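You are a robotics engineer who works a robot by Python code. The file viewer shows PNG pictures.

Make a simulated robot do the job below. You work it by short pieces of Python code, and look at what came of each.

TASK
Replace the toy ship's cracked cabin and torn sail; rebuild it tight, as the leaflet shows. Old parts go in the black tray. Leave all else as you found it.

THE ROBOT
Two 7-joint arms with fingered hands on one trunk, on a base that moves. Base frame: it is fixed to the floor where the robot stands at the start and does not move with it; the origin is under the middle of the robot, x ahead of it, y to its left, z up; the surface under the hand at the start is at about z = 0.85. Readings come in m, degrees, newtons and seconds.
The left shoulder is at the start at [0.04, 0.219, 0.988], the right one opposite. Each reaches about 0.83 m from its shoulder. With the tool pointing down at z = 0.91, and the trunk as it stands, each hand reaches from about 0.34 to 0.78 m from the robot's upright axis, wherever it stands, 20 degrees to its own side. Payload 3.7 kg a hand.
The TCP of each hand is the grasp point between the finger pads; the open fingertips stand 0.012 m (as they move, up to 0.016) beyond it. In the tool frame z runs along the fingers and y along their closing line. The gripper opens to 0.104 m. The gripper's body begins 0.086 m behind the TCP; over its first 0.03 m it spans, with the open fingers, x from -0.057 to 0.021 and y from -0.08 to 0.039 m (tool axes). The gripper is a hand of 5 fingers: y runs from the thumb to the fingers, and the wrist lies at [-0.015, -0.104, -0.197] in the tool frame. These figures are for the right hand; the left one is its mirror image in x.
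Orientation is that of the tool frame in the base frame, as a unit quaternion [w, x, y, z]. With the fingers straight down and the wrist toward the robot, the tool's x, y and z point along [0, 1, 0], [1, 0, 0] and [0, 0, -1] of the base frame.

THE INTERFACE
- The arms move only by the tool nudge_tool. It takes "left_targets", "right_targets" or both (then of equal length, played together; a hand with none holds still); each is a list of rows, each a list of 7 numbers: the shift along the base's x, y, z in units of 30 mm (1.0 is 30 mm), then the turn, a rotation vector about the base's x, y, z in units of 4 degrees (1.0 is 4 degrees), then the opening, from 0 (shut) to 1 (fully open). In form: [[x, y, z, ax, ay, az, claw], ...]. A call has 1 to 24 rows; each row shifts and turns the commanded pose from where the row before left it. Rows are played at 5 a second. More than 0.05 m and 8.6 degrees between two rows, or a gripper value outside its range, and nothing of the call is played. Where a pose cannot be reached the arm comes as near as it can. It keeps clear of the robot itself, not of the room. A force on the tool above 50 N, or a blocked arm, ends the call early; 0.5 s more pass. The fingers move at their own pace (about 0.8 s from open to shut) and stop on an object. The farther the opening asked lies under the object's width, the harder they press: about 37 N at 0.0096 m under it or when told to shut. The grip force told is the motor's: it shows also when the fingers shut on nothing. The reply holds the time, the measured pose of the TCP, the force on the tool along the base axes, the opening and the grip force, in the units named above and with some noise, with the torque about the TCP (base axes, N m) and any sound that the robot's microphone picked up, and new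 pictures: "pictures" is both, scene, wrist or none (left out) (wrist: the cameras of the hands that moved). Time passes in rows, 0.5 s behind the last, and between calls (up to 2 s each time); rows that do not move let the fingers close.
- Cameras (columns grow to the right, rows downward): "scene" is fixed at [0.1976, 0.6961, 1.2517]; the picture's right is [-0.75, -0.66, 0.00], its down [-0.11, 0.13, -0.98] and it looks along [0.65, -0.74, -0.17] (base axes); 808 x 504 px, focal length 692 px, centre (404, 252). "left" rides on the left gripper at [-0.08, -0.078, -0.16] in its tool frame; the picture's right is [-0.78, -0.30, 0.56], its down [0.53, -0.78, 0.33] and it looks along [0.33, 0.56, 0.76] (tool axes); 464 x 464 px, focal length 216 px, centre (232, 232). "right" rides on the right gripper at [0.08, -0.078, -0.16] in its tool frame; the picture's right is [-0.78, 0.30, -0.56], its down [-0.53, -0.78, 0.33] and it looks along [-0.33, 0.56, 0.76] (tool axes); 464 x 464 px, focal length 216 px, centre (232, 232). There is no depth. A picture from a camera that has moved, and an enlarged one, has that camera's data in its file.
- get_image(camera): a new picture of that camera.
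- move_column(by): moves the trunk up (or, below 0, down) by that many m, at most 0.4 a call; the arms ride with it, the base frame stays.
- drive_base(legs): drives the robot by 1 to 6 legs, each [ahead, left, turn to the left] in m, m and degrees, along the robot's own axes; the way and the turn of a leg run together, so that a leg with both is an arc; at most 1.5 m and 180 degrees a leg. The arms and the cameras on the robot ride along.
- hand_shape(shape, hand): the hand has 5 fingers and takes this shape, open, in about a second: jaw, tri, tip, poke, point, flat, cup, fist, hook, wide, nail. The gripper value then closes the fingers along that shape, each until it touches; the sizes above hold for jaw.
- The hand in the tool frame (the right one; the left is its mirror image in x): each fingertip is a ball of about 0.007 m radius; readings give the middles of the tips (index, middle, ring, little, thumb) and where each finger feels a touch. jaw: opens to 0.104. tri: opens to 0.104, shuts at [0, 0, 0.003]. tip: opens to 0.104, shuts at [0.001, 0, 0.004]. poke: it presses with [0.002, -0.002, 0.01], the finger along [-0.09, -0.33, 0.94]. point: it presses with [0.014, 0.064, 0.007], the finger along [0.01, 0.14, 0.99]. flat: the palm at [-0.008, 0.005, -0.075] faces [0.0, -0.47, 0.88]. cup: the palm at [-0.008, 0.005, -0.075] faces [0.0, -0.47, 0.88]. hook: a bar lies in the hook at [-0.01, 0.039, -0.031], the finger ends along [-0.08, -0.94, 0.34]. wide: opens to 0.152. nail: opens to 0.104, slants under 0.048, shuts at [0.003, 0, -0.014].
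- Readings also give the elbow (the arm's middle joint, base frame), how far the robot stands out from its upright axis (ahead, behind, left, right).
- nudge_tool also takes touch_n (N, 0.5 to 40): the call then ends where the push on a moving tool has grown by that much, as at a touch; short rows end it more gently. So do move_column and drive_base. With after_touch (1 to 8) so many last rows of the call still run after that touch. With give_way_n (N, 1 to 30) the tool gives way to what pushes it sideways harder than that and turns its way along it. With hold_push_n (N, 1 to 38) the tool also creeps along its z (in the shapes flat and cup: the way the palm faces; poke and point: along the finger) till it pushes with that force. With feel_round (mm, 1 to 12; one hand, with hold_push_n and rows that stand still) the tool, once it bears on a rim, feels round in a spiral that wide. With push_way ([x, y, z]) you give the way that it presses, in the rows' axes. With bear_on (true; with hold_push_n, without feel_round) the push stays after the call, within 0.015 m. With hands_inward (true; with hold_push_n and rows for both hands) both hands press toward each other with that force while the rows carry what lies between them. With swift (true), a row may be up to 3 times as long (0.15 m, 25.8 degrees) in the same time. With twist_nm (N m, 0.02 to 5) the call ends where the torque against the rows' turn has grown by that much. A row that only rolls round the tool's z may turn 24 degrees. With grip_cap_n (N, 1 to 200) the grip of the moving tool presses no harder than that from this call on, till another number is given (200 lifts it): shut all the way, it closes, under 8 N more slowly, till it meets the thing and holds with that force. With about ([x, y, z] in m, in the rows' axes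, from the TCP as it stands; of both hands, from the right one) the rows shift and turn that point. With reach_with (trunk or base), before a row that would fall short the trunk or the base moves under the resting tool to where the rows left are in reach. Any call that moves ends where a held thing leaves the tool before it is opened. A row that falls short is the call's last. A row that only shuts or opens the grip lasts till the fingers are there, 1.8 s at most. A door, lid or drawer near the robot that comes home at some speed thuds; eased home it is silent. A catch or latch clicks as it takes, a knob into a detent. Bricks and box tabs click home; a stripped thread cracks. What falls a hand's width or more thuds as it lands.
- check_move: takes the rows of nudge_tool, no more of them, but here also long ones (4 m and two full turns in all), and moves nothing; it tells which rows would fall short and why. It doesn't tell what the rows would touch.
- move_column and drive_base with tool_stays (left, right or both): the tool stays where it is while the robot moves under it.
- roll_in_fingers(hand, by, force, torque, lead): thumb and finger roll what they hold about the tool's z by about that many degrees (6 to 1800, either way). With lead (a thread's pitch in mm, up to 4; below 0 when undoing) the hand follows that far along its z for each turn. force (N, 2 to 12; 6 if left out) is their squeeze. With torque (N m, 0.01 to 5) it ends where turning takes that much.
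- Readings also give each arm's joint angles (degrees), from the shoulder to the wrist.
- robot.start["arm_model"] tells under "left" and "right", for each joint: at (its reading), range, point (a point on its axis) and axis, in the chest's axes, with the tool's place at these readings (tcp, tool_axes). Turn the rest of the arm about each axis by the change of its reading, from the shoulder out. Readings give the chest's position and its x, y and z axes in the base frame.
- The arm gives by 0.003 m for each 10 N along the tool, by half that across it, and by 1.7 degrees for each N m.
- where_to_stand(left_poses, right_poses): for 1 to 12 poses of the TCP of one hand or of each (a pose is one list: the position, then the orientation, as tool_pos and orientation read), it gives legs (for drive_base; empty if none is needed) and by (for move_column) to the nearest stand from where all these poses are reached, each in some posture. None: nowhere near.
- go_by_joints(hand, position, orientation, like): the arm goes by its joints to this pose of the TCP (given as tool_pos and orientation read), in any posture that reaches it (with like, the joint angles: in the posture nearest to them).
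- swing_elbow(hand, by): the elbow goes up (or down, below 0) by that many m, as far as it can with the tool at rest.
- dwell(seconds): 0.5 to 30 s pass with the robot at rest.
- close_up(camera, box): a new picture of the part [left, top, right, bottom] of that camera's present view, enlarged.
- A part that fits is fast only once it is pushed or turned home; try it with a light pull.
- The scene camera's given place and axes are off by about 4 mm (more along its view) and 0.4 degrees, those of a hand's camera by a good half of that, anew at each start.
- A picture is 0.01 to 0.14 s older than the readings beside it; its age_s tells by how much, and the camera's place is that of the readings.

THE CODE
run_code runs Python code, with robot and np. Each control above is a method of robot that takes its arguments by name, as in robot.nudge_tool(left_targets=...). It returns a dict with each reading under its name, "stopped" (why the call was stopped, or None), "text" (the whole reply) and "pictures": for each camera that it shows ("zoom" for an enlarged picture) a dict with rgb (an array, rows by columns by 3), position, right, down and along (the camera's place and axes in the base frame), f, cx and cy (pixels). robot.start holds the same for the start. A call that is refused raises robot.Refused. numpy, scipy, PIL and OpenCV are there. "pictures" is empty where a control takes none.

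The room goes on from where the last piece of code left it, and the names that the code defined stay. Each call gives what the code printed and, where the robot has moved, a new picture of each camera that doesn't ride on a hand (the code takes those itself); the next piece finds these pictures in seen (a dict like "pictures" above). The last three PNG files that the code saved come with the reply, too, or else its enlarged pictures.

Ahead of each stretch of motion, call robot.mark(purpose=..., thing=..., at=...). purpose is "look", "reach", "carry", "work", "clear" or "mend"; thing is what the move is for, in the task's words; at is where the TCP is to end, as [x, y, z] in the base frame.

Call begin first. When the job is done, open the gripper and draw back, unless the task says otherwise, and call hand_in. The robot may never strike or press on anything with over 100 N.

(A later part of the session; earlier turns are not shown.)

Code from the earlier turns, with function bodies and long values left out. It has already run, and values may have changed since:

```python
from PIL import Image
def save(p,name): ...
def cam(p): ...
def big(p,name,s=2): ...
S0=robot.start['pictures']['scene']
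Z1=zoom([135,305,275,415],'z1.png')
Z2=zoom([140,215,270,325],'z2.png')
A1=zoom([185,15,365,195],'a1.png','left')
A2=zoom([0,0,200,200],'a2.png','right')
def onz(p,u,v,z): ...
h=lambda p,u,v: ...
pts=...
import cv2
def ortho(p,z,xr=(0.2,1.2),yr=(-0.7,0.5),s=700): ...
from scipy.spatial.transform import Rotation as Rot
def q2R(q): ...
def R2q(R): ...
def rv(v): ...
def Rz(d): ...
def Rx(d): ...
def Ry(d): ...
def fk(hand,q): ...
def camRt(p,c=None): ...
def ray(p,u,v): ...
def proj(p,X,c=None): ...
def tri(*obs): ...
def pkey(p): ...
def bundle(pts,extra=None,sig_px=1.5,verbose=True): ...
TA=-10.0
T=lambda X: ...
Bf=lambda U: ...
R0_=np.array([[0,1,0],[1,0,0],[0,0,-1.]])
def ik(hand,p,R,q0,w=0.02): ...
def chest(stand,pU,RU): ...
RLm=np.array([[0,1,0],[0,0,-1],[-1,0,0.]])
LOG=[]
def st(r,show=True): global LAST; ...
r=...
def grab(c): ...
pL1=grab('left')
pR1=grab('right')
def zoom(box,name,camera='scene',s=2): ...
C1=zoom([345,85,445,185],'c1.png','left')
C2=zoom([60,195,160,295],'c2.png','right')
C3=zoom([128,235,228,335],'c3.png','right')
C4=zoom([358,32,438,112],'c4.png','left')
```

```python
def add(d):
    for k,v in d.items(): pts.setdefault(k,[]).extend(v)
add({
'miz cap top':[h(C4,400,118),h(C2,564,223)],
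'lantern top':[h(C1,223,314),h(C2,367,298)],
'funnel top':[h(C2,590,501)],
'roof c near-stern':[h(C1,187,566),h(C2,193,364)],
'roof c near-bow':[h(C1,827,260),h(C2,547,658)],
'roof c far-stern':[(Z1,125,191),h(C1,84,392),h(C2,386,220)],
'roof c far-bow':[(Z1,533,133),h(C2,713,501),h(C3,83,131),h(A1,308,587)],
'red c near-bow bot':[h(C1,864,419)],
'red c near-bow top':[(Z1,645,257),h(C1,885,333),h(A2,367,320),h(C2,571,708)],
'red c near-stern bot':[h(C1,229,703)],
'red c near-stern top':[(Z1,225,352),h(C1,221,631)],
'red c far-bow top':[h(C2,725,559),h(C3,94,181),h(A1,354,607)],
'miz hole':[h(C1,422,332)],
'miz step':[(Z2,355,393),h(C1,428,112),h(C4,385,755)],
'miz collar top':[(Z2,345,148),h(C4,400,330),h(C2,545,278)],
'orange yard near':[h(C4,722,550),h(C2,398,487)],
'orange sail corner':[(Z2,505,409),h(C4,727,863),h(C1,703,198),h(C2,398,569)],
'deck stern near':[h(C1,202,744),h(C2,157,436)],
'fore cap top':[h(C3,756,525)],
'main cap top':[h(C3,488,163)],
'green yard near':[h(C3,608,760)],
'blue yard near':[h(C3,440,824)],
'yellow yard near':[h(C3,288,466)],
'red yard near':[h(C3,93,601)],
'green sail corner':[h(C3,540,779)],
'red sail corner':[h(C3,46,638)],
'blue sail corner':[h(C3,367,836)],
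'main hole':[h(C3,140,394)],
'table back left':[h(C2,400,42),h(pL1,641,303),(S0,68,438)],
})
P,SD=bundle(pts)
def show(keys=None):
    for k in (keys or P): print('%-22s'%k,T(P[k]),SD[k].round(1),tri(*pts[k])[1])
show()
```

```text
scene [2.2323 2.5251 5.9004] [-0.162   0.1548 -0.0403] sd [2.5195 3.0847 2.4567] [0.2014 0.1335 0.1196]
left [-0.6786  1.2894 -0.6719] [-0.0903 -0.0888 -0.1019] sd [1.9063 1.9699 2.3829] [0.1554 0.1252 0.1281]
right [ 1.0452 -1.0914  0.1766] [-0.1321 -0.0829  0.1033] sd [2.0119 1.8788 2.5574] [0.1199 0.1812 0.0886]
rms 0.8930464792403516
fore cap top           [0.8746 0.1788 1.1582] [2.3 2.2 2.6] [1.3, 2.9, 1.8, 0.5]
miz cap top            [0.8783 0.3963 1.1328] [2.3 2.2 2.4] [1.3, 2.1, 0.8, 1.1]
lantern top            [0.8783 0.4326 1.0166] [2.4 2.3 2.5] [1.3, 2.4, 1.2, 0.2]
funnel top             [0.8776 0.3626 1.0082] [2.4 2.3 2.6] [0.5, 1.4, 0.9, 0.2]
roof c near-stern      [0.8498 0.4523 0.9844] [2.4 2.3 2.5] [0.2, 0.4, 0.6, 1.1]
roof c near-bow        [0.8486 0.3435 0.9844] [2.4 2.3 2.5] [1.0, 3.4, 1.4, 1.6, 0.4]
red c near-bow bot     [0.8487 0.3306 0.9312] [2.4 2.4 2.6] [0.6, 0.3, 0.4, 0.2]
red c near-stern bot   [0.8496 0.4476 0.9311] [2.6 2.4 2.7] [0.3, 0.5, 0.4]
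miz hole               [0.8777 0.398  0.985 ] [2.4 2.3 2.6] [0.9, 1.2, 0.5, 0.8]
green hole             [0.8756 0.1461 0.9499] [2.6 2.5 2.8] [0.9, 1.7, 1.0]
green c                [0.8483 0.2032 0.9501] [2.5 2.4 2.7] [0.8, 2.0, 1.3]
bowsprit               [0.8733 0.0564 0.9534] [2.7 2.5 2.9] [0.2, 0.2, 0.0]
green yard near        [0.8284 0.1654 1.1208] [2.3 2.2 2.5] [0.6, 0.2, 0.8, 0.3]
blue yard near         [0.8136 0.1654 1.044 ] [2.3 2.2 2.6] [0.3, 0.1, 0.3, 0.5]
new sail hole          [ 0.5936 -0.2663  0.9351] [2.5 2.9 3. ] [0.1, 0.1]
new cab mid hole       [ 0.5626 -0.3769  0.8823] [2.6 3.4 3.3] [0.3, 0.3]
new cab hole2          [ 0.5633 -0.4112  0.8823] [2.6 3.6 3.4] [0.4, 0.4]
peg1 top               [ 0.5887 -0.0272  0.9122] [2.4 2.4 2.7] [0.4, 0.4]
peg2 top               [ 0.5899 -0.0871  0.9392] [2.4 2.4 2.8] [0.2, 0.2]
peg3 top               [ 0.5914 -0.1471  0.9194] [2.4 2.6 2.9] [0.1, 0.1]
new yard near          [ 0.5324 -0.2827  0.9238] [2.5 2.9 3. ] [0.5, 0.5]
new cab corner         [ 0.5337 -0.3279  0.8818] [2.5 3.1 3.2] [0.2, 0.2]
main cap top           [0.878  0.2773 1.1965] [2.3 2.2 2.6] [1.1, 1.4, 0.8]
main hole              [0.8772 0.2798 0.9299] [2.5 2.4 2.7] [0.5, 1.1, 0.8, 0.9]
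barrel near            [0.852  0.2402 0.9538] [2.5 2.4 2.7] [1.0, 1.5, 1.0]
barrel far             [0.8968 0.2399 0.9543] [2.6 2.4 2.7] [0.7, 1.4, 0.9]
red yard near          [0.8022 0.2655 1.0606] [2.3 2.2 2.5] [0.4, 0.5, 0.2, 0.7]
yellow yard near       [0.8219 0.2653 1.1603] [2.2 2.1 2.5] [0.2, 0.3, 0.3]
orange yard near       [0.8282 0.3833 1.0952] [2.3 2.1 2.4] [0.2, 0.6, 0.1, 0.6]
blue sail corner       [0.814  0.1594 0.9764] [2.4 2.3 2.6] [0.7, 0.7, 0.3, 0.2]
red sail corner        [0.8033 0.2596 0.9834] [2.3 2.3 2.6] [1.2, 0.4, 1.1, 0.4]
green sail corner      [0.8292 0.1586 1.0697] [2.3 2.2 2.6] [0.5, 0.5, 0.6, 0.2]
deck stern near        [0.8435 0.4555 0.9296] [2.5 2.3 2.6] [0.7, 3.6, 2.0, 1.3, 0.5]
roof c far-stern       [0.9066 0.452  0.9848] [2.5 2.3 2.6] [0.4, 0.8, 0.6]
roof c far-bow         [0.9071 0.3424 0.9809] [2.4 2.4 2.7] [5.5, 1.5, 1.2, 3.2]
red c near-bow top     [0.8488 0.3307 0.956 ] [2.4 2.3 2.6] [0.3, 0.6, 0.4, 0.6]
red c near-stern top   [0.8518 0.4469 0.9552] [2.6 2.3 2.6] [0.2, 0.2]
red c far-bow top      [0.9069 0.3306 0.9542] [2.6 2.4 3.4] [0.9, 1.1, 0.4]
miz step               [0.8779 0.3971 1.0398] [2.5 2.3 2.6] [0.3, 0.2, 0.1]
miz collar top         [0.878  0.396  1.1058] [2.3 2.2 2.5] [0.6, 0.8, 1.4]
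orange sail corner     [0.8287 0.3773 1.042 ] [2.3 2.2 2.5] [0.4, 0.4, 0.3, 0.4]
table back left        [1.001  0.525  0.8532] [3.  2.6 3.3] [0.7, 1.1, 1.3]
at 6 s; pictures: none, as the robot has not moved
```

```python
pts['roof c far-bow']=pts['roof c far-bow'][1:3]
pts['roof c near-bow'].pop(1);pts['deck stern near'].pop(1);pts['fore cap top'].pop(1);pts['lantern top'].pop(1);pts['miz cap top'].pop(1)
P,SD=bundle(pts)
RT=Rz(TA)
def pose(hand,r=None):
    r=r or LAST
    return RT.T@np.array(r[hand+'_tool_pos']),RT.T@q2R(r[hand+'_orientation'])
CMD={}
for hn in('left','right'): CMD[hn]=list(pose(hn))+[1.0]
def brief(r,hands=('left','right')):
    s='t=%.1f stopped=%s'%(r['clock'],r['stopped'])
    for hn in hands:
        p,R=pose(hn,r)
        s+='\n %s p=%s F=%s M=%s gap=%.4f grip=%.1f q=%s'%(hn,p,(RT.T@np.array(r[hn+'_wrist_force'])).round(1),(RT.T@np.array(r[hn+'_ft_torque'])).round(2),r[hn+'_finger_gap'],r[hn+'_grip_force'],np.round(r[hn+'_joint angles']).astype(int))
        s+=' dcmd=%s mm, %s deg'%(((p-CMD[hn][0])*1000).round(1),np.degrees(Rot.from_matrix(R@CMD[hn][1].T).as_rotvec()).round(1))
    known=('clock','left_tool_pos','right_tool_pos','orientation','wrist_force:','ft_torque','finger_gap','grip_force','_shape','fingertips','joint angles','elbow','trunk travel','robot x','stands out','chest')
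    for l in r['text'].split('\n'):
        if not any(k in l.split(':')[0]+':' for k in known): s+='\n  > '+l
    print(s)
def path(start,wps,vmax=0.035,amax=7.0,ease=True):
    """start=(p,R,claw); wps=[(p,R,claw)], table axes. A smooth curve through the corners, eased at both ends. Returns poses."""
    K=[start]+[(np.array(w[0],float),w[1],w[2]) for w in wps]
    dense=[];s=[0.]
    for a,b in zip(K[:-1],K[1:]):
        dr=Rot.from_matrix(b[1]@a[1].T).as_rotvec()
        L=max(np.linalg.norm(b[0]-a[0])/vmax,np.degrees(np.linalg.norm(dr))/amax,abs(b[2]-a[2])/0.3,1e-3)
        s.append(s[-1]+L);dense.append((a,b,dr))
    tot=s[-1];n=max(1,int(np.ceil(tot*(1.18 if ease else 1)-1e-6)))
    if ease and n>3:
        w=np.ones(n);w[0]=.55;w[-1]=.4;w[-2]=.8
        ts=np.cumsum(w)/w.sum()*tot
    else: ts=np.arange(1,n+1)/n*tot
    out=[]
    for t in ts:
        i=min(np.searchsorted(s,t-1e-9)-1,len(dense)-1);i=max(i,0);a,b,dr=dense[i];f=(t-s[i])/(s[i+1]-s[i])
        out.append((a[0]+f*(b[0]-a[0]),rv(dr*f)@a[1],a[2]+f*(b[2]-a[2])))
    return out
def torows(start,poses):
    rows=[];p,R,_=start
    for q,Q,c in poses:
        d=RT@(q-p)/0.03;a=RT@np.degrees(Rot.from_matrix(Q@R.T).as_rotvec())/4
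        rows.append([float(x) for x in(*d,*a,min(1,max(0,c)))]);p,R=q,Q
    return rows
def bez(p0,ctrl,p1,R0,R1,c0,c1,n=12,rf=(0,1)):
    Pn=[np.array(p0,float)]+[np.array(c,float) for c in ctrl]+[np.array(p1,float)];out=[]
    dr=Rot.from_matrix(R1@R0.T).as_rotvec()
    for t in np.linspace(0,1,n+1)[1:]:
        Q=Pn
        while len(Q)>1: Q=[a+(b-a)*t for a,b in zip(Q[:-1],Q[1:])]
        f=np.clip((t-rf[0])/(rf[1]-rf[0]),0,1)
        out.append((Q[0],rv(dr*f)@R0,c0+(c1-c0)*f))
    return out
robot.mark(purpose='reach',thing='rear mast of the toy ship',at=[float(x) for x in Bf([.878,.40,1.068])])
r=st(robot.hand_shape(shape='tri',hand='left'),False);brief(r,['left']);print(r['left_fingertips'])
RL=Rz(12)@RLm
pre=np.array([.878,.397,1.070])-RL[:,2]*0.085
w=path(CMD['left'],bez(CMD['left'][0],[pre-RL[:,2]*0.09+[0,0,.03]],pre,CMD['left'][1],RL,1,.3,rf=(0,.9)))
rows=torows(CMD['left'],w);print(len(rows),pre)
print(robot.check_move(left_targets=rows)['text'])
big(grab('left'),'L.png')
```

```text
code12:49: RuntimeWarning: invalid value encountered in sqrt
  cov=np.linalg.inv(s.jac.T@s.jac);sd=np.sqrt(np.diag(cov))
scene [2.2323 2.5251 5.9004] [-0.162   0.1548 -0.0403] sd [2.1893 2.9514 1.6547] [0.1883 0.1273 0.1174]
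left [-0.6786  1.2894 -0.6719] [-0.0903 -0.0888 -0.1019] sd [1.2922 1.4629 1.0794] [0.1525 0.1288 0.1256]
right [ 1.0452 -1.0914  0.1766] [-0.1321 -0.0829  0.1033] sd [0.0073 0.012     nan] [0.1171 0.176  0.0835]
rms 0.753070792145809
t=7.3 stopped=None
 left p=[0.598  0.6298 1.238 ] F=[-0.7 -0.3  0.1] M=[ 0.02  0.01 -0.05] gap=0.1021 grip=0.0 q=[ 117   55  -73  109   87 -100   52] dcmd=[ 1.3 -3.1  0.6] mm, [ 0.1 -0.1 -0. ] deg
[[-0.0082, 0.058, 0.0032], [0.0097, 0.0589, 0.004], [0.0255, -0.0078, -0.0495], [0.0358, -0.0097, -0.0542], [-0.0003, -0.0594, 0.0022]]
16 [0.8603 0.4801 1.07  ]
every row is in reach
left fingertips at the last pose, as now bent (base frame): [[0.987, 0.32, 1.08], [0.988, 0.319, 1.062], [0.919, 0.371, 1.046], [0.918, 0.375, 1.035], [0.87, 0.317, 1.071]]
at 7 s; pictures: scene, L.png
```

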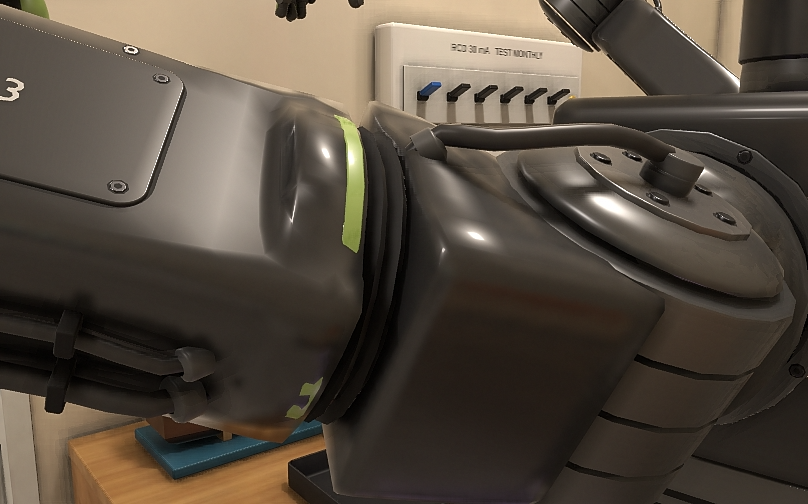

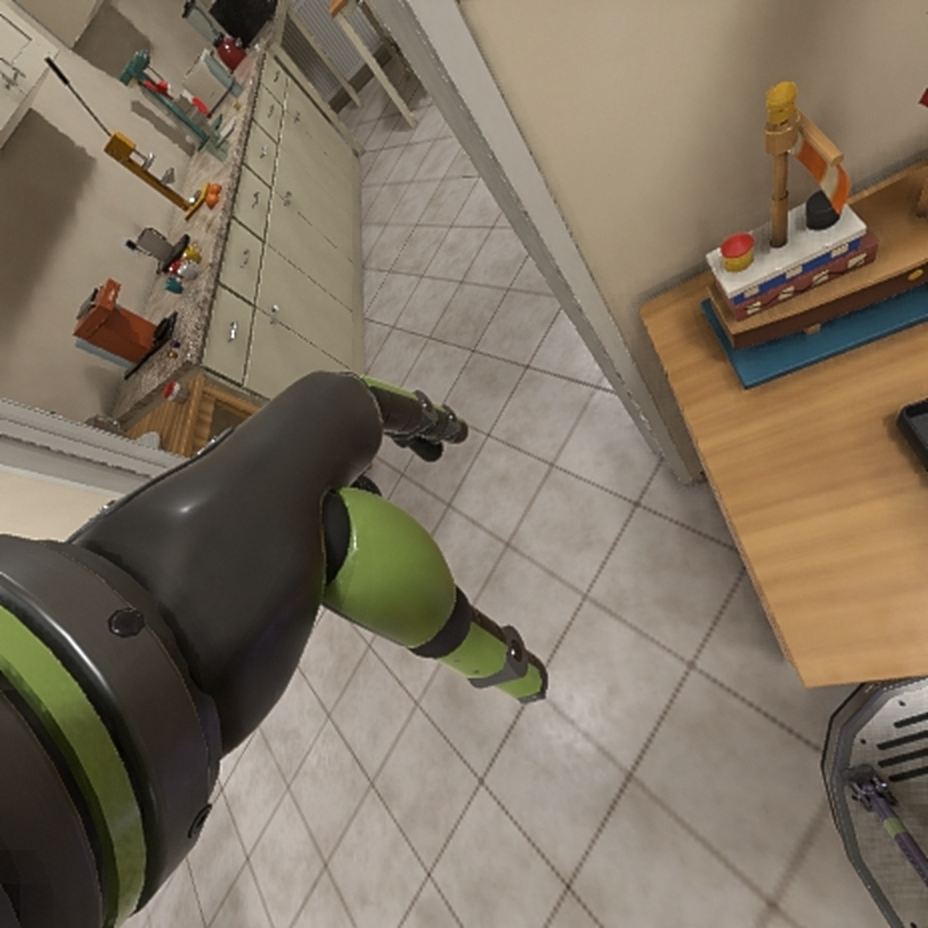

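```python
pts['roof c far-bow']=[h(C2,713,501),h(A1,308,587)]
def gray(p): return cv2.cvtColor(np.asarray(p['rgb']).astype(np.uint8),cv2.COLOR_RGB2GRAY)
def transfer(old,new):
    g0,g1=gray(old),gray(new)
    for k,o in pts.items():
        for i,ob in enumerate(o):
            if ob[0] is old:
                a=np.array([[ob[1]-.5,ob[2]-.5]],np.float32).reshape(-1,1,2)
                b,s,e=cv2.calcOpticalFlowPyrLK(g0,g1,a,None,winSize=(31,31),maxLevel=3)
                b=b.ravel()+.5;o[i]=(new,float(b[0]),float(b[1]))
                dl.append(b-a.ravel()-.5)
for old,box,c in((C1,[345,85,445,185],'left'),(C4,[358,32,438,112],'left'),(C2,[60,195,160,295],'right'),(C3,[128,235,228,335],'right')):
    new=robot.close_up(camera=c,box=box)['pictures']['zoom'];new['cam']=c;dl=[];transfer(old,new);print(c,np.median(dl,0),np.std(dl,0),old['position'],new['position'])
del pts['table back left']
P,SD=bundle(pts);show()
print(LAST['robot x, y, heading'],LAST['chest position'],LAST['chest axes'])
```

```text
left [-3.5411  2.2757] [3.3162 1.8609] [0.624  0.4377 1.3968] [0.622  0.4343 1.3971]
left [-8.0002  4.3017] [1.0163 1.0269] [0.624  0.4377 1.3968] [0.622  0.4343 1.3971]
right [-0.6369 -0.901 ] [0.2849 0.4154] [0.7534 0.1921 1.5502] [0.7532 0.1913 1.5503]
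right [-0.4198 -1.5603] [0.3322 0.5572] [0.7534 0.1921 1.5502] [0.7532 0.1913 1.5503]
scene [0.725  1.0271 6.0995] [-0.2306  0.2837 -0.0091] sd [2.4983 3.0107 2.4541] [0.2011 0.1352 0.1199]
left [-0.6722  0.0277  0.5647] [-0.1293 -0.122  -0.0108] sd [1.9009 1.9115 2.3721] [0.1577 0.13   0.1311]
right [ 0.0556  0.1459 -1.0583] [-0.1232  0.0688  0.1594] sd [1.9603 1.8394 2.578 ] [0.121  0.1816 0.0885]
rms 0.6200504577550551
fore cap top           [0.8738 0.179  1.1587] [2.2 2.2 2.6] [0.1, 0.8, 0.8]
miz cap top            [0.8775 0.3961 1.1335] [2.2 2.1 2.4] [0.2, 0.2, 0.1]
lantern top            [0.878  0.4323 1.0177] [2.4 2.2 2.5] [0.2, 0.3, 0.2]
funnel top             [0.8772 0.3622 1.0089] [2.3 2.3 2.6] [0.4, 1.4, 0.7, 0.6]
roof c near-stern      [0.8499 0.4517 0.9852] [2.4 2.2 2.5] [0.3, 0.5, 0.5, 0.6]
roof c near-bow        [0.8485 0.3434 0.985 ] [2.3 2.3 2.5] [0.1, 0.3, 0.8, 0.4]
red c near-bow bot     [0.8483 0.3301 0.9318] [2.4 2.4 2.6] [0.4, 0.5, 0.0, 0.4]
red c near-stern bot   [0.8497 0.4476 0.9318] [2.5 2.3 2.6] [0.3, 0.4, 0.3]
miz hole               [0.8775 0.3976 0.9856] [2.4 2.3 2.6] [0.7, 1.2, 0.2, 0.7]
green hole             [0.875  0.1457 0.9503] [2.6 2.4 2.8] [0.6, 1.0, 0.6]
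green c                [0.8479 0.2028 0.9506] [2.5 2.4 2.7] [0.7, 1.6, 0.9]
bowsprit               [0.8725 0.0562 0.9537] [2.7 2.5 2.9] [0.4, 0.9, 0.6]
green yard near        [0.8276 0.1652 1.1212] [2.2 2.1 2.5] [0.4, 0.4, 0.6, 0.2]
blue yard near         [0.8129 0.1651 1.0444] [2.3 2.2 2.6] [0.1, 0.5, 0.2, 0.3]
new sail hole          [ 0.5924 -0.2666  0.9352] [2.5 2.9 3. ] [0.2, 0.2]
new cab mid hole       [ 0.5613 -0.3775  0.8821] [2.6 3.4 3.3] [0.1, 0.1]
new cab hole2          [ 0.5621 -0.412   0.8821] [2.6 3.6 3.4] [0.2, 0.2]
peg1 top               [ 0.5879 -0.0273  0.9125] [2.3 2.4 2.7] [0.7, 0.7]
peg2 top               [ 0.589  -0.0872  0.9395] [2.4 2.4 2.8] [0.5, 0.5]
peg3 top               [ 0.5904 -0.1472  0.9196] [2.4 2.6 2.9] [0.3, 0.3]
new yard near          [ 0.5312 -0.2828  0.9239] [2.4 2.8 3. ] [0.3, 0.3]
new cab corner         [ 0.5324 -0.3282  0.8818] [2.5 3.1 3.2] [0.0, 0.0]
main cap top           [0.8772 0.2771 1.1967] [2.3 2.1 2.7] [1.2, 1.7, 1.0]
main hole              [0.877  0.2794 0.9304] [2.4 2.4 2.7] [0.6, 1.5, 0.6, 0.6]
barrel near            [0.8516 0.2398 0.9543] [2.5 2.4 2.7] [0.9, 1.1, 0.9]
barrel far             [0.8962 0.2394 0.9548] [2.6 2.4 2.7] [0.6, 0.9, 0.5]
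red yard near          [0.8015 0.2652 1.0612] [2.2 2.2 2.5] [0.2, 0.7, 0.5, 0.5]
yellow yard near       [0.8212 0.265  1.1606] [2.2 2.1 2.5] [0.3, 0.5, 0.2]
orange yard near       [0.8278 0.3829 1.0958] [2.2 2.1 2.4] [0.2, 0.5, 0.3, 0.4]
blue sail corner       [0.8139 0.1592 0.9766] [2.3 2.3 2.6] [0.8, 0.7, 0.2, 0.4]
red sail corner        [0.803  0.2593 0.9839] [2.3 2.2 2.5] [1.1, 0.6, 0.6, 0.3]
green sail corner      [0.8285 0.1584 1.0701] [2.3 2.2 2.6] [0.5, 0.1, 0.3, 0.4]
deck stern near        [0.8436 0.455  0.9305] [2.4 2.3 2.6] [0.1, 0.2, 0.1, 0.1]
roof c far-stern       [0.9064 0.4514 0.9855] [2.4 2.3 2.6] [0.3, 0.5, 0.3]
roof c far-bow         [0.906  0.3427 0.9844] [2.6 2.4 3.4] [0.9, 0.9]
red c near-bow top     [0.8474 0.3288 0.9584] [2.4 2.3 2.6] [0.9, 1.9, 0.8, 1.1]
red c near-stern top   [0.8519 0.4465 0.9559] [2.5 2.3 2.6] [0.1, 0.1]
red c far-bow top      [0.9068 0.3301 0.9541] [2.6 2.4 3.4] [1.0, 1.2, 0.3]
miz step               [0.8777 0.397  1.0405] [2.4 2.3 2.6] [0.1, 0.3, 0.1]
miz collar top         [0.8775 0.3955 1.1063] [2.3 2.2 2.5] [0.6, 0.2, 0.7]
orange sail corner     [0.8283 0.377  1.0426] [2.3 2.2 2.5] [0.1, 0.1, 0.2, 0.3]
[0.2599, 0.2656, 2.3] [0.2651, 0.2647, 1.1878] [[0.9993, 0.0378, -0.0022], [-0.0378, 0.9993, -0.0007], [0.0022, 0.0008, 1.0]]
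at 7 s; pictures: 039_zoom.png, 040_zoom.png, 041_zoom.png
```

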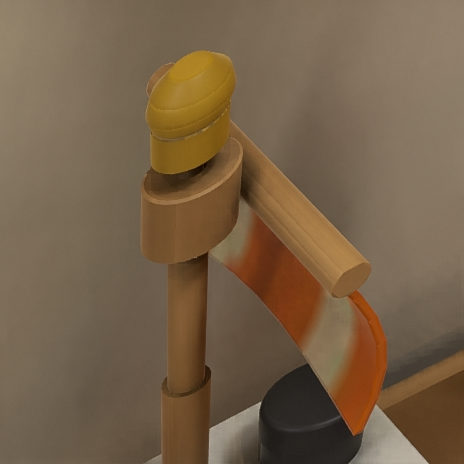

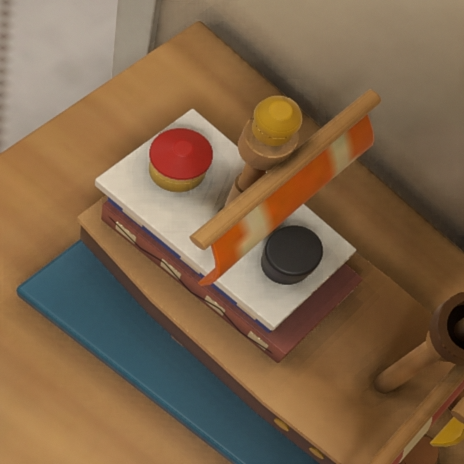

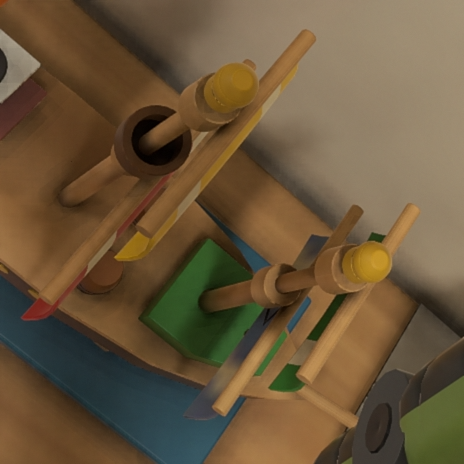

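```python
def sync(hn,claw=None):
    p,R=pose(hn);CMD[hn]=[p,R,CMD[hn][2] if claw is None else claw]
def play(left=None,right=None,quiet=False,**kw):
    """left/right: lists of poses (table axes) from CMD."""
    rows={};ps={}
    n=max(len(x) for x in(left,right) if x)
    for hn,x in(('left',left),('right',right)):
        if x:
            x=list(x)+[x[-1]]*(n-len(x));ps[hn]=x;rows[hn+'_targets']=torows(CMD[hn],x)
    for i in range(0,n,24):
        r=st(robot.nudge_tool(**{k:v[i:i+24] for k,v in rows.items()},pictures='none',**kw),False)
        for hn in ps: CMD[hn]=list(ps[hn][min(i+23,n-1)])
        if r['stopped']: break
    if not quiet: brief(r,list(ps))
    if r['stopped']:
        for hn in ps: sync(hn)
    return r
def chk(hn,poses):
    rows=torows(CMD[hn],poses)
    if len(rows)>24: rows=torows(CMD[hn],poses[1::2]+[poses[-1]])
    t=robot.check_move(**{hn+'_targets':rows})['text'];print(hn,len(poses),'rows:',t.split('\n')[0] if t.startswith('every') else t);return t.startswith('every')
r=st(robot.hand_shape(shape='tip',hand='right'),False);print(r['right_fingertips'])
sync('left');sync('right')
wl=path(CMD['left'],bez(CMD['left'][0],[pre-RL[:,2]*0.09+[0,0,.03]],pre,CMD['left'][1],RL,1,.25,rf=(0,.9)))
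wr=path(CMD['right'],bez(CMD['right'][0],[[.73,.34,1.36]],[.74,.34,1.13],CMD['right'][1],R0_,1,.45,rf=(0,.6)),vmax=.025)
if chk('left',wl) and chk('right',wr):
    r=play(wl,wr);print(r['left_fingertips'],r['right_fingertips'])
    pL=grab('left');pR=grab('right');big(pL,'L.png');big(pR,'R.png')
```

```text
[[-0.0005, 0.0579, 0.0026], [-0.0094, -0.0038, -0.0426], [-0.0251, -0.0075, -0.0512], [-0.0358, -0.0092, -0.0551], [-0.0001, -0.0593, 0.0018]]
left 16 rows: every row is in reach
right 15 rows: every row is in reach
t=12.8 stopped=None
 left p=[0.8593 0.48   1.0704] F=[0.3 0.7 0.2] M=[-0.02 -0.02  0.01] gap=0.0252 grip=0.1 q=[ 54  24 -44  65 123 -30  17] dcmd=[-1.  -0.1  0.4] mm, [ 0.3 -0.1  0. ] deg
 right p=[0.7406 0.3398 1.1318] F=[-0.1  0.1  0.7] M=[-0.02 -0.02  0.  ] gap=0.0469 grip=0.1 q=[ 110   26  -88   99 -108   94  -98] dcmd=[ 0.6 -0.2  1.8] mm, [ 0.  -0.   0.2] deg
  > left joints allow a turn about the tool's z of: [50.0, -80.0]
  > right joints allow a turn about the tool's z of: [100.0, -60.0]
[[-0.0099, 0.0197, 0.004], [0.0093, 0.0197, 0.0038], [0.0247, -0.0067, -0.0558], [0.0369, -0.0083, -0.0616], [0.0001, -0.0206, 0.0023]] [[0.0005, 0.0297, 0.0045], [-0.0086, -0.0045, -0.0472], [-0.0235, -0.0082, -0.0556], [-0.0361, -0.0081, -0.0618], [0.0002, -0.0317, 0.0032]]
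at 13 s; pictures: scene, L.png, R.png
```

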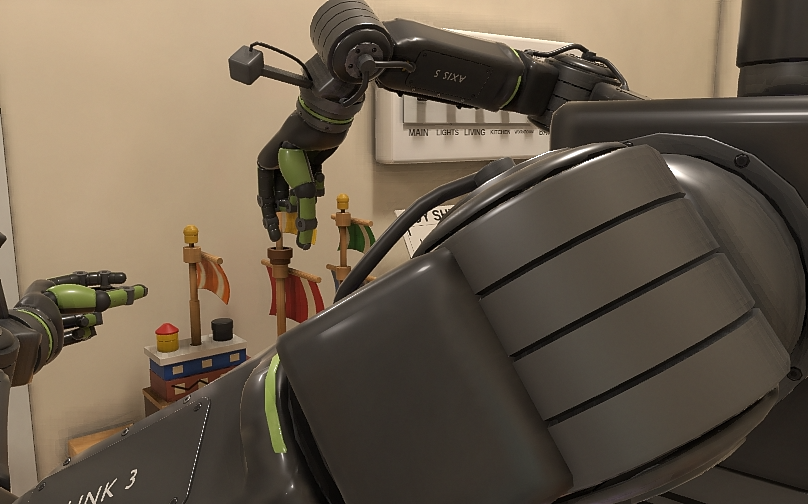

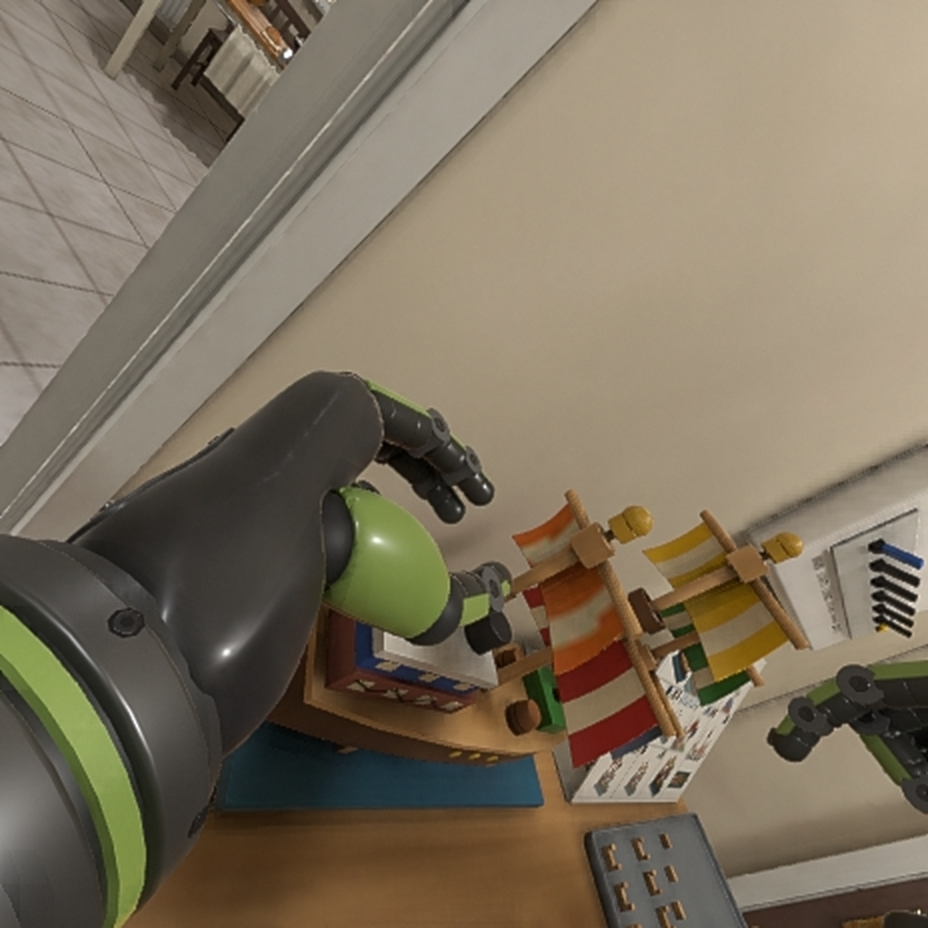

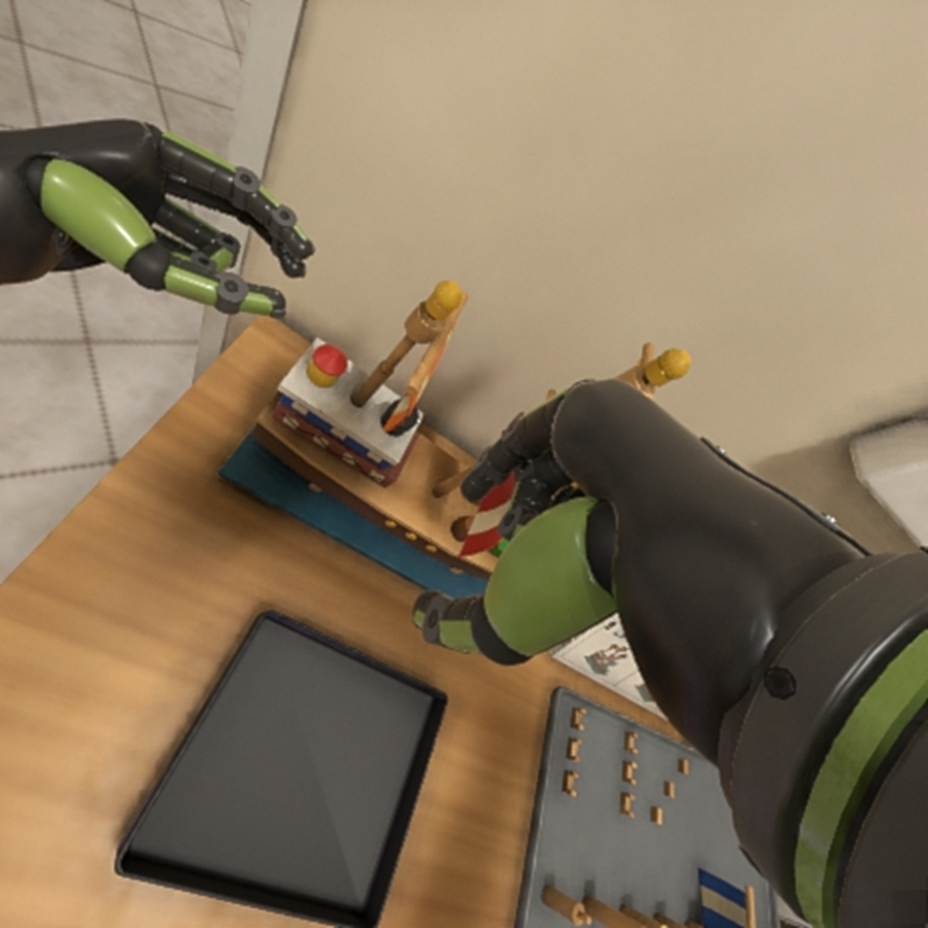

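```python
D1=zoom([40,245,250,375],'d1.png');D2=zoom([235,225,355,345],'d2.png','left');D3=zoom([125,130,245,250],'d3.png','right')
```

```text
at 13 s; pictures: d1.png, d2.png, d3.png
```

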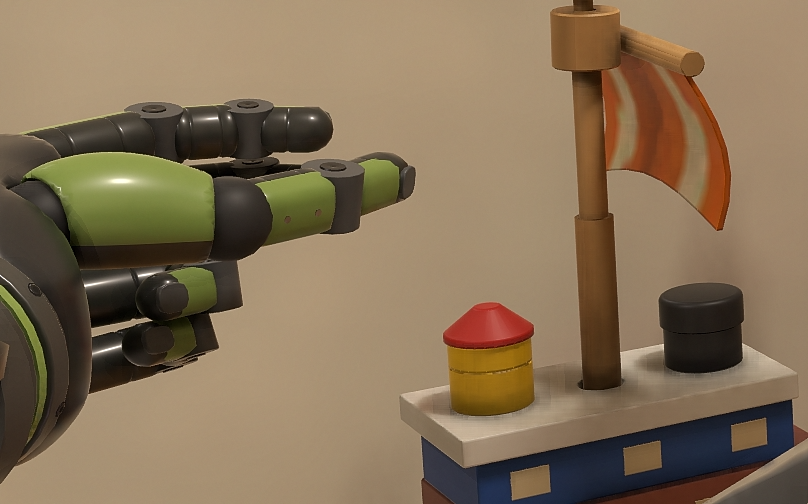

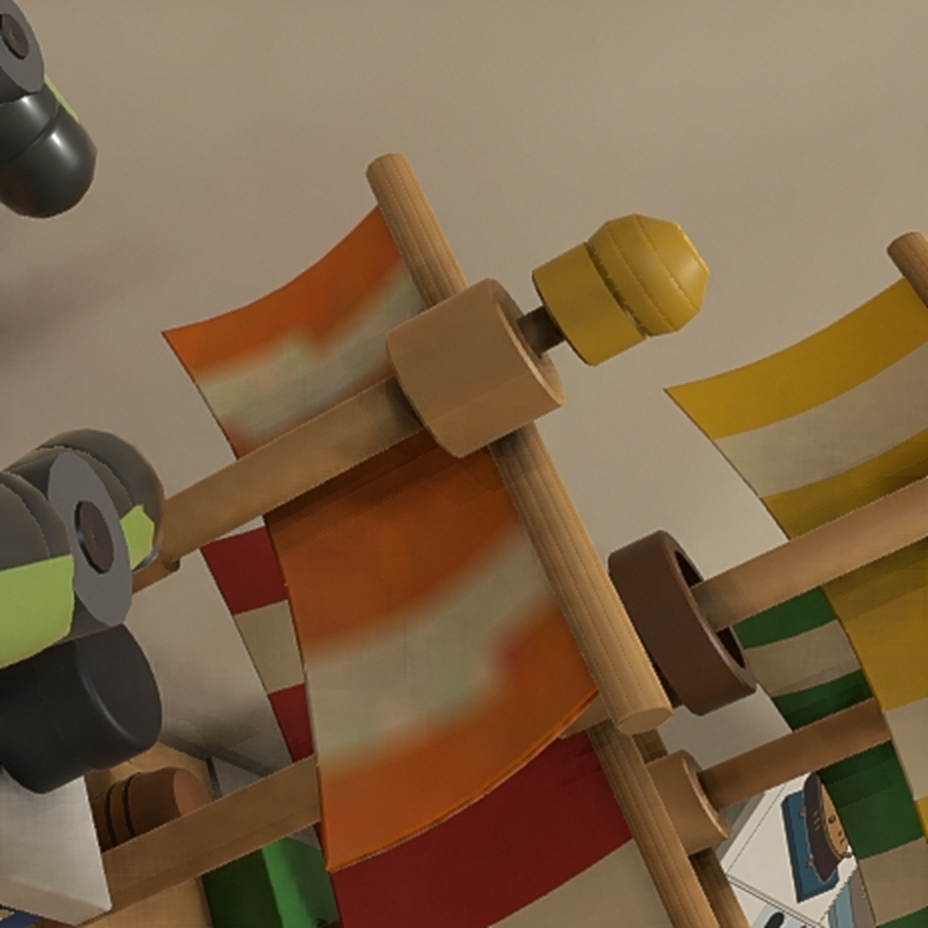

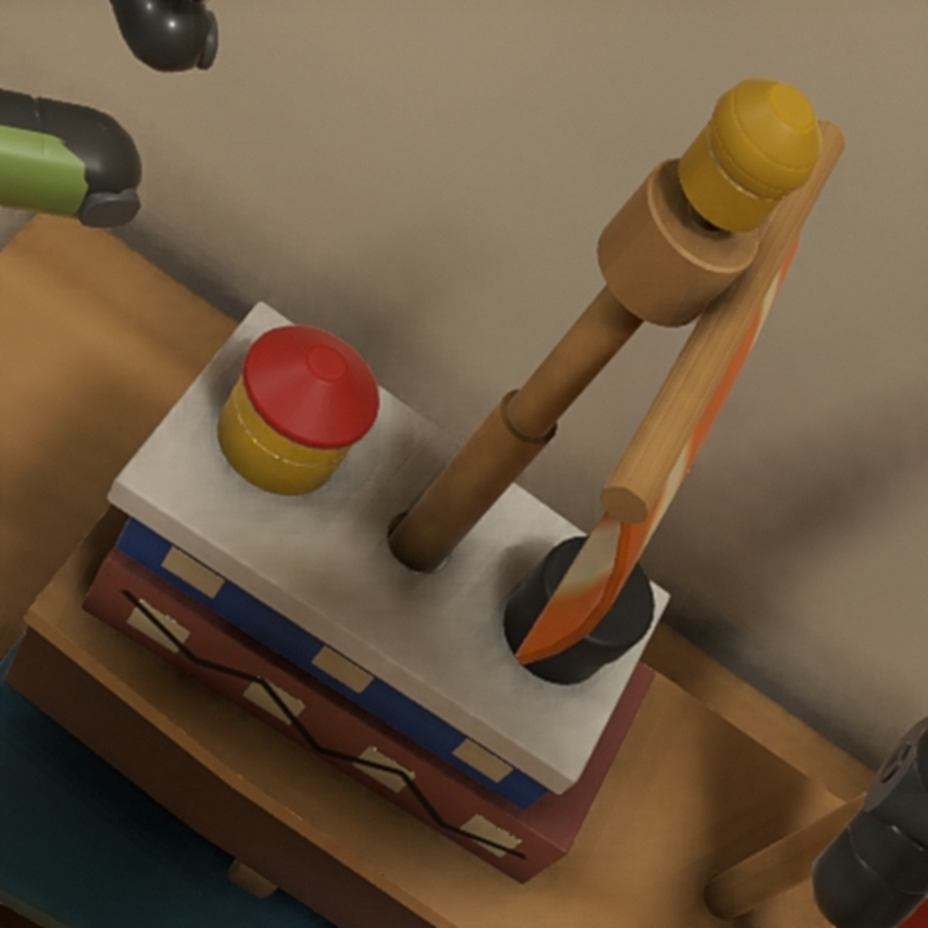

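```python
add({
'miz cap top':[h(D3,787,108),h(D2,694,250)],
'lantern top':[h(D3,325,362),(D1,489,306)],
'funnel top':[(D1,701,293)],
'roof c near-stern':[h(D3,111,489),(D1,462,441)],
'roof c near-bow':[h(D3,577,783),(D1,796,373)],
'roof c far-stern':[h(D3,262,302),(D1,401,395)],
'roof c far-bow':[h(D3,669,596)],
'red c near-bow bot':[h(D3,523,883)],
'red c near-stern bot':[h(D3,83,606)],
'miz hole':[h(D3,420,541)],
'miz step':[h(D3,529,417),(D1,594,216)],
'orange yard near':[h(D3,624,503),h(D2,644,720),(D1,692,64)],
'orange sail corner':[h(D3,516,660),h(D2,328,868),(D1,721,230)],
})
pts['red c near-bow top']=[o for o in pts['red c near-bow top'] if o[0]['cam']!='left']
P,SD=bundle(pts);show(['miz cap top','lantern top','funnel top','miz hole','miz step','miz collar top','roof c near-stern','roof c near-bow','roof c far-stern','roof c far-bow','red c near-bow bot','red c near-stern bot','main hole','main cap top','fore cap top'])
def tips(hn,r=None):
    r=r or LAST
    return np.array(r[hn+'_tool_pos'])+np.array(r[hn+'_fingertips'])@q2R(r[hn+'_orientation']).T
tl=tips('left')
print(proj(D1,tl),2*proj(D2,tl),2*proj(D3,tl))
def onplane(p,u,v,ax,val):
    o,d=ray(p,u,v);o=T(o);d=T(d);return o+d*(val-o[ax])/d[ax]
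for uu in(.86,.875,.89):print('little',onplane(D1,185,364,0,uu))
print('palm edge',onplane(D1,40,450,0,.80),onplane(D1,100,392,0,.86))
def overlay(p,name,Xs,s=2,r_m=None,col=(0,255,0)):
    im=cv2.resize(np.asarray(p['rgb']).astype(np.uint8),None,fx=s,fy=s,interpolation=cv2.INTER_LANCZOS4)
    for X in Xs:
        X=np.array(X)
        if X.ndim==1:
            uv=proj(p,X)*s
            cv2.drawMarker(im,tuple(int(round(a-.5)) for a in uv),col,cv2.MARKER_CROSS,10,1)
            if r_m:
                R,t=camRt(p);cv2.circle(im,tuple(int(round(a-.5)) for a in uv),int(r_m*p['f']*s/((X-t)@R[:,2])),col,1)
        else:
            cv2.polylines(im,[np.round((proj(p,X)*s-.5)*16).astype(np.int32)],False,col,1,cv2.LINE_AA,4)
    Image.fromarray(im).save(name)
overlay(D1,'d1.png',tl,1,.007);overlay(D2,'d2.png',tl,2,.007);overlay(D3,'d3.png',tl,2,.007)
```

```text
scene [1.9758 0.8799 5.9383] [-0.2453  0.2227 -0.0551] sd [2.2829 2.7054 1.898 ] [0.1811 0.1212 0.107 ]
left [-1.005   1.8611 -0.1788] [-0.1315 -0.0536 -0.1186] sd [0.9577 1.4579 1.3549] [0.1346 0.117  0.1121]
right [ 0.2818 -0.4062 -1.0976] [-0.1771 -0.0795  0.1005] sd [1.1074 1.5595 1.2003] [0.1033 0.1388 0.0758]
rms 0.5880446285687291
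miz cap top            [0.8762 0.3964 1.1335] [1.8 1.  0.8] [0.1, 0.3, 0.6, 0.6, 0.1]
lantern top            [0.8765 0.4326 1.0178] [1.9 1.1 1. ] [0.2, 0.4, 0.5, 0.1, 0.6]
funnel top             [0.8758 0.3625 1.009 ] [1.9 1.2 1. ] [0.2, 1.6, 0.6, 0.9, 0.6]
miz hole               [0.8763 0.3977 0.9858] [2.  1.2 1.1] [0.8, 1.1, 0.3, 0.4, 0.6]
miz step               [0.8768 0.3969 1.0403] [2.  1.2 1.1] [0.1, 0.4, 0.1, 0.5, 0.1]
miz collar top         [0.8763 0.3958 1.1064] [1.9 1.1 0.9] [0.4, 0.0, 0.4]
roof c near-stern      [0.8477 0.4521 0.9854] [2.  1.1 1. ] [0.3, 0.5, 1.2, 0.8, 1.8, 0.5]
roof c near-bow        [0.8471 0.3434 0.9854] [1.9 1.2 1. ] [0.3, 0.5, 0.8, 0.4, 1.0, 0.5]
roof c far-stern       [0.905  0.4516 0.9856] [2.  1.2 1.1] [0.3, 0.4, 0.6, 0.3, 0.3]
roof c far-bow         [0.904  0.3428 0.9856] [2.  1.3 1.7] [0.7, 1.3, 1.1]
red c near-bow bot     [0.8469 0.3302 0.9322] [2.  1.3 1.1] [0.6, 0.5, 0.1, 0.7, 0.4]
red c near-stern bot   [0.8486 0.4475 0.9316] [2.  1.2 1.2] [0.1, 0.2, 0.2, 0.3]
main hole              [0.8755 0.2798 0.9306] [2.  1.3 1.2] [0.7, 1.4, 0.6, 0.4]
main cap top           [0.8765 0.2775 1.1965] [1.9 1.1 1.3] [1.0, 1.5, 1.0]
fore cap top           [0.8731 0.1794 1.1585] [1.8 1.1 1.1] [0.2, 1.0, 0.9]
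[[311.7199 127.1401]
 [315.2649 190.37  ]
 [165.3142 298.2907]
 [150.6444 346.8157]
 [381.9482 181.6787]] [[  50.0406  164.6652]
 [ -71.461   241.82  ]
 [-489.0389  402.8587]
 [-625.0558  468.2855]
 [  86.2319  504.6436]] [[ 196.8488  -44.8824]
 [ 164.5623   35.9684]
 [-312.6547   -1.6159]
 [-362.625    38.1278]
 [  85.4191  166.9718]]
little [0.86   0.5251 1.0209]
little [0.875  0.5215 1.0166]
little [0.89   0.5179 1.0122]
palm edge [0.8    0.5757 1.0227] [0.86   0.5478 1.0173]
at 13 s; pictures: d1.png, d2.png, d3.png
```

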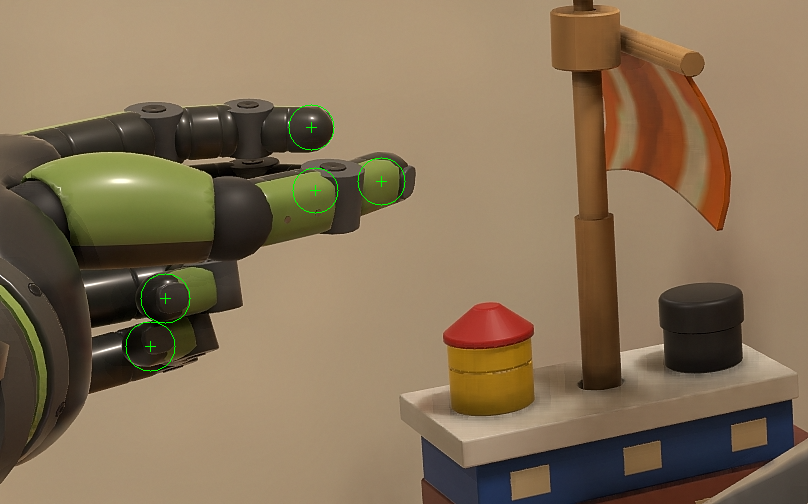

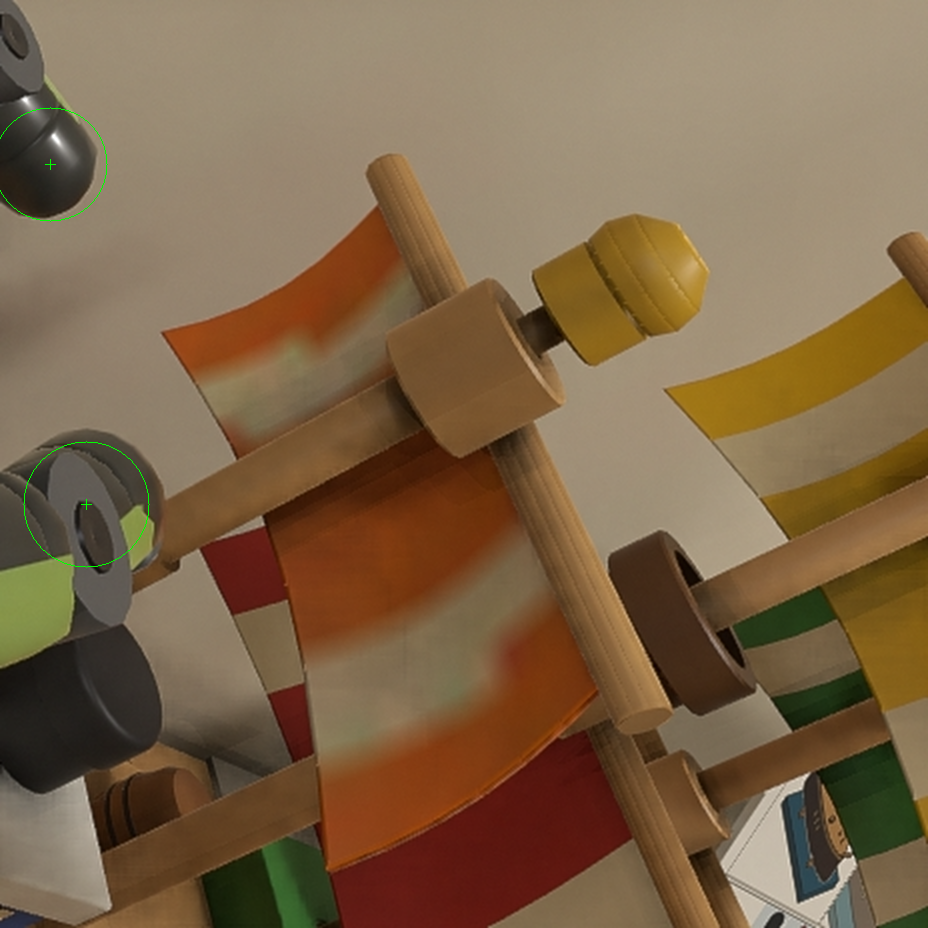

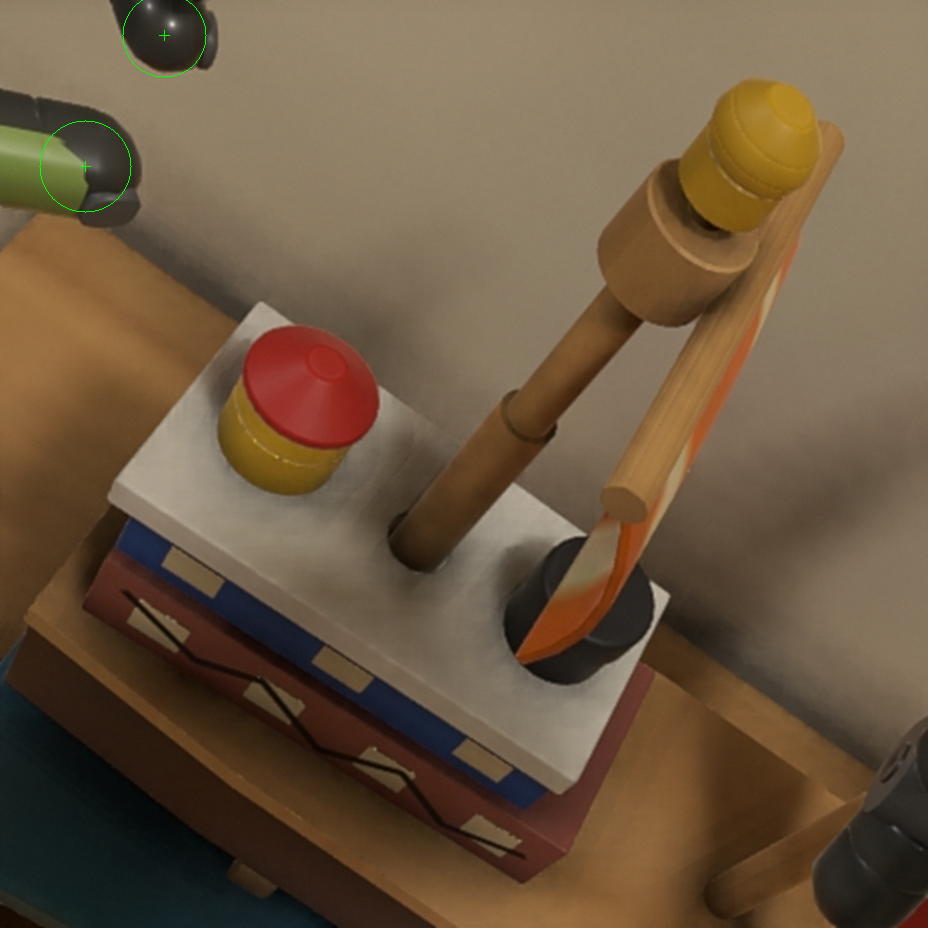

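```python
def line(hn,p,R=None,c=None,step=0.01,astep=4,n=None):
    p0,R0,c0=CMD[hn];R=R0 if R is None else R;c=c0 if c is None else c;p=np.array(p,float)
    dr=Rot.from_matrix(R@R0.T).as_rotvec()
    n=n or max(1,int(np.ceil(max(np.linalg.norm(p-p0)/step,np.degrees(np.linalg.norm(dr))/astep)-1e-6)))
    return [(p0+(p-p0)*k/n,rv(dr*k/n)@R0,c0+(c-c0)*k/n) for k in range(1,n+1)]
def hold(hn,c=None,n=1): return [(CMD[hn][0],CMD[hn][1],CMD[hn][2] if c is None else c)]*n
gp=np.array([.8765,.3964,1.0695])-RL[:,2]*0.0033
sync('left')
r=play(line('left',gp,RL,.21,step=.012),touch_n=4)
if not r['stopped']:
    print(r['left_fingertips'])
    E1=zoom([110,245,270,355],'d1.png');E2=zoom([195,205,305,315],'d2.png','left');E3=zoom([135,125,255,245],'d3.png','right')
```

```text
t=16.6 stopped=None
 left p=[0.8743 0.4008 1.0694] F=[ 0.3 -0.6  0.1] M=[-0.01  0.04 -0.01] gap=0.0224 grip=0.0 q=[ 57  17 -50  64 119 -22  21] dcmd=[-1.5  1.2 -0.1] mm, [-0.2  0.2 -0.1] deg
  > left joints allow a turn about the tool's z of: [50.0, -80.0]
[[-0.0091, 0.0184, 0.0043], [0.0097, 0.0177, 0.0039], [0.0247, -0.0067, -0.0558], [0.0369, -0.0083, -0.0616], [-0.0004, -0.0192, 0.0027]]
at 17 s; pictures: scene, d1.png, d2.png, d3.png
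```

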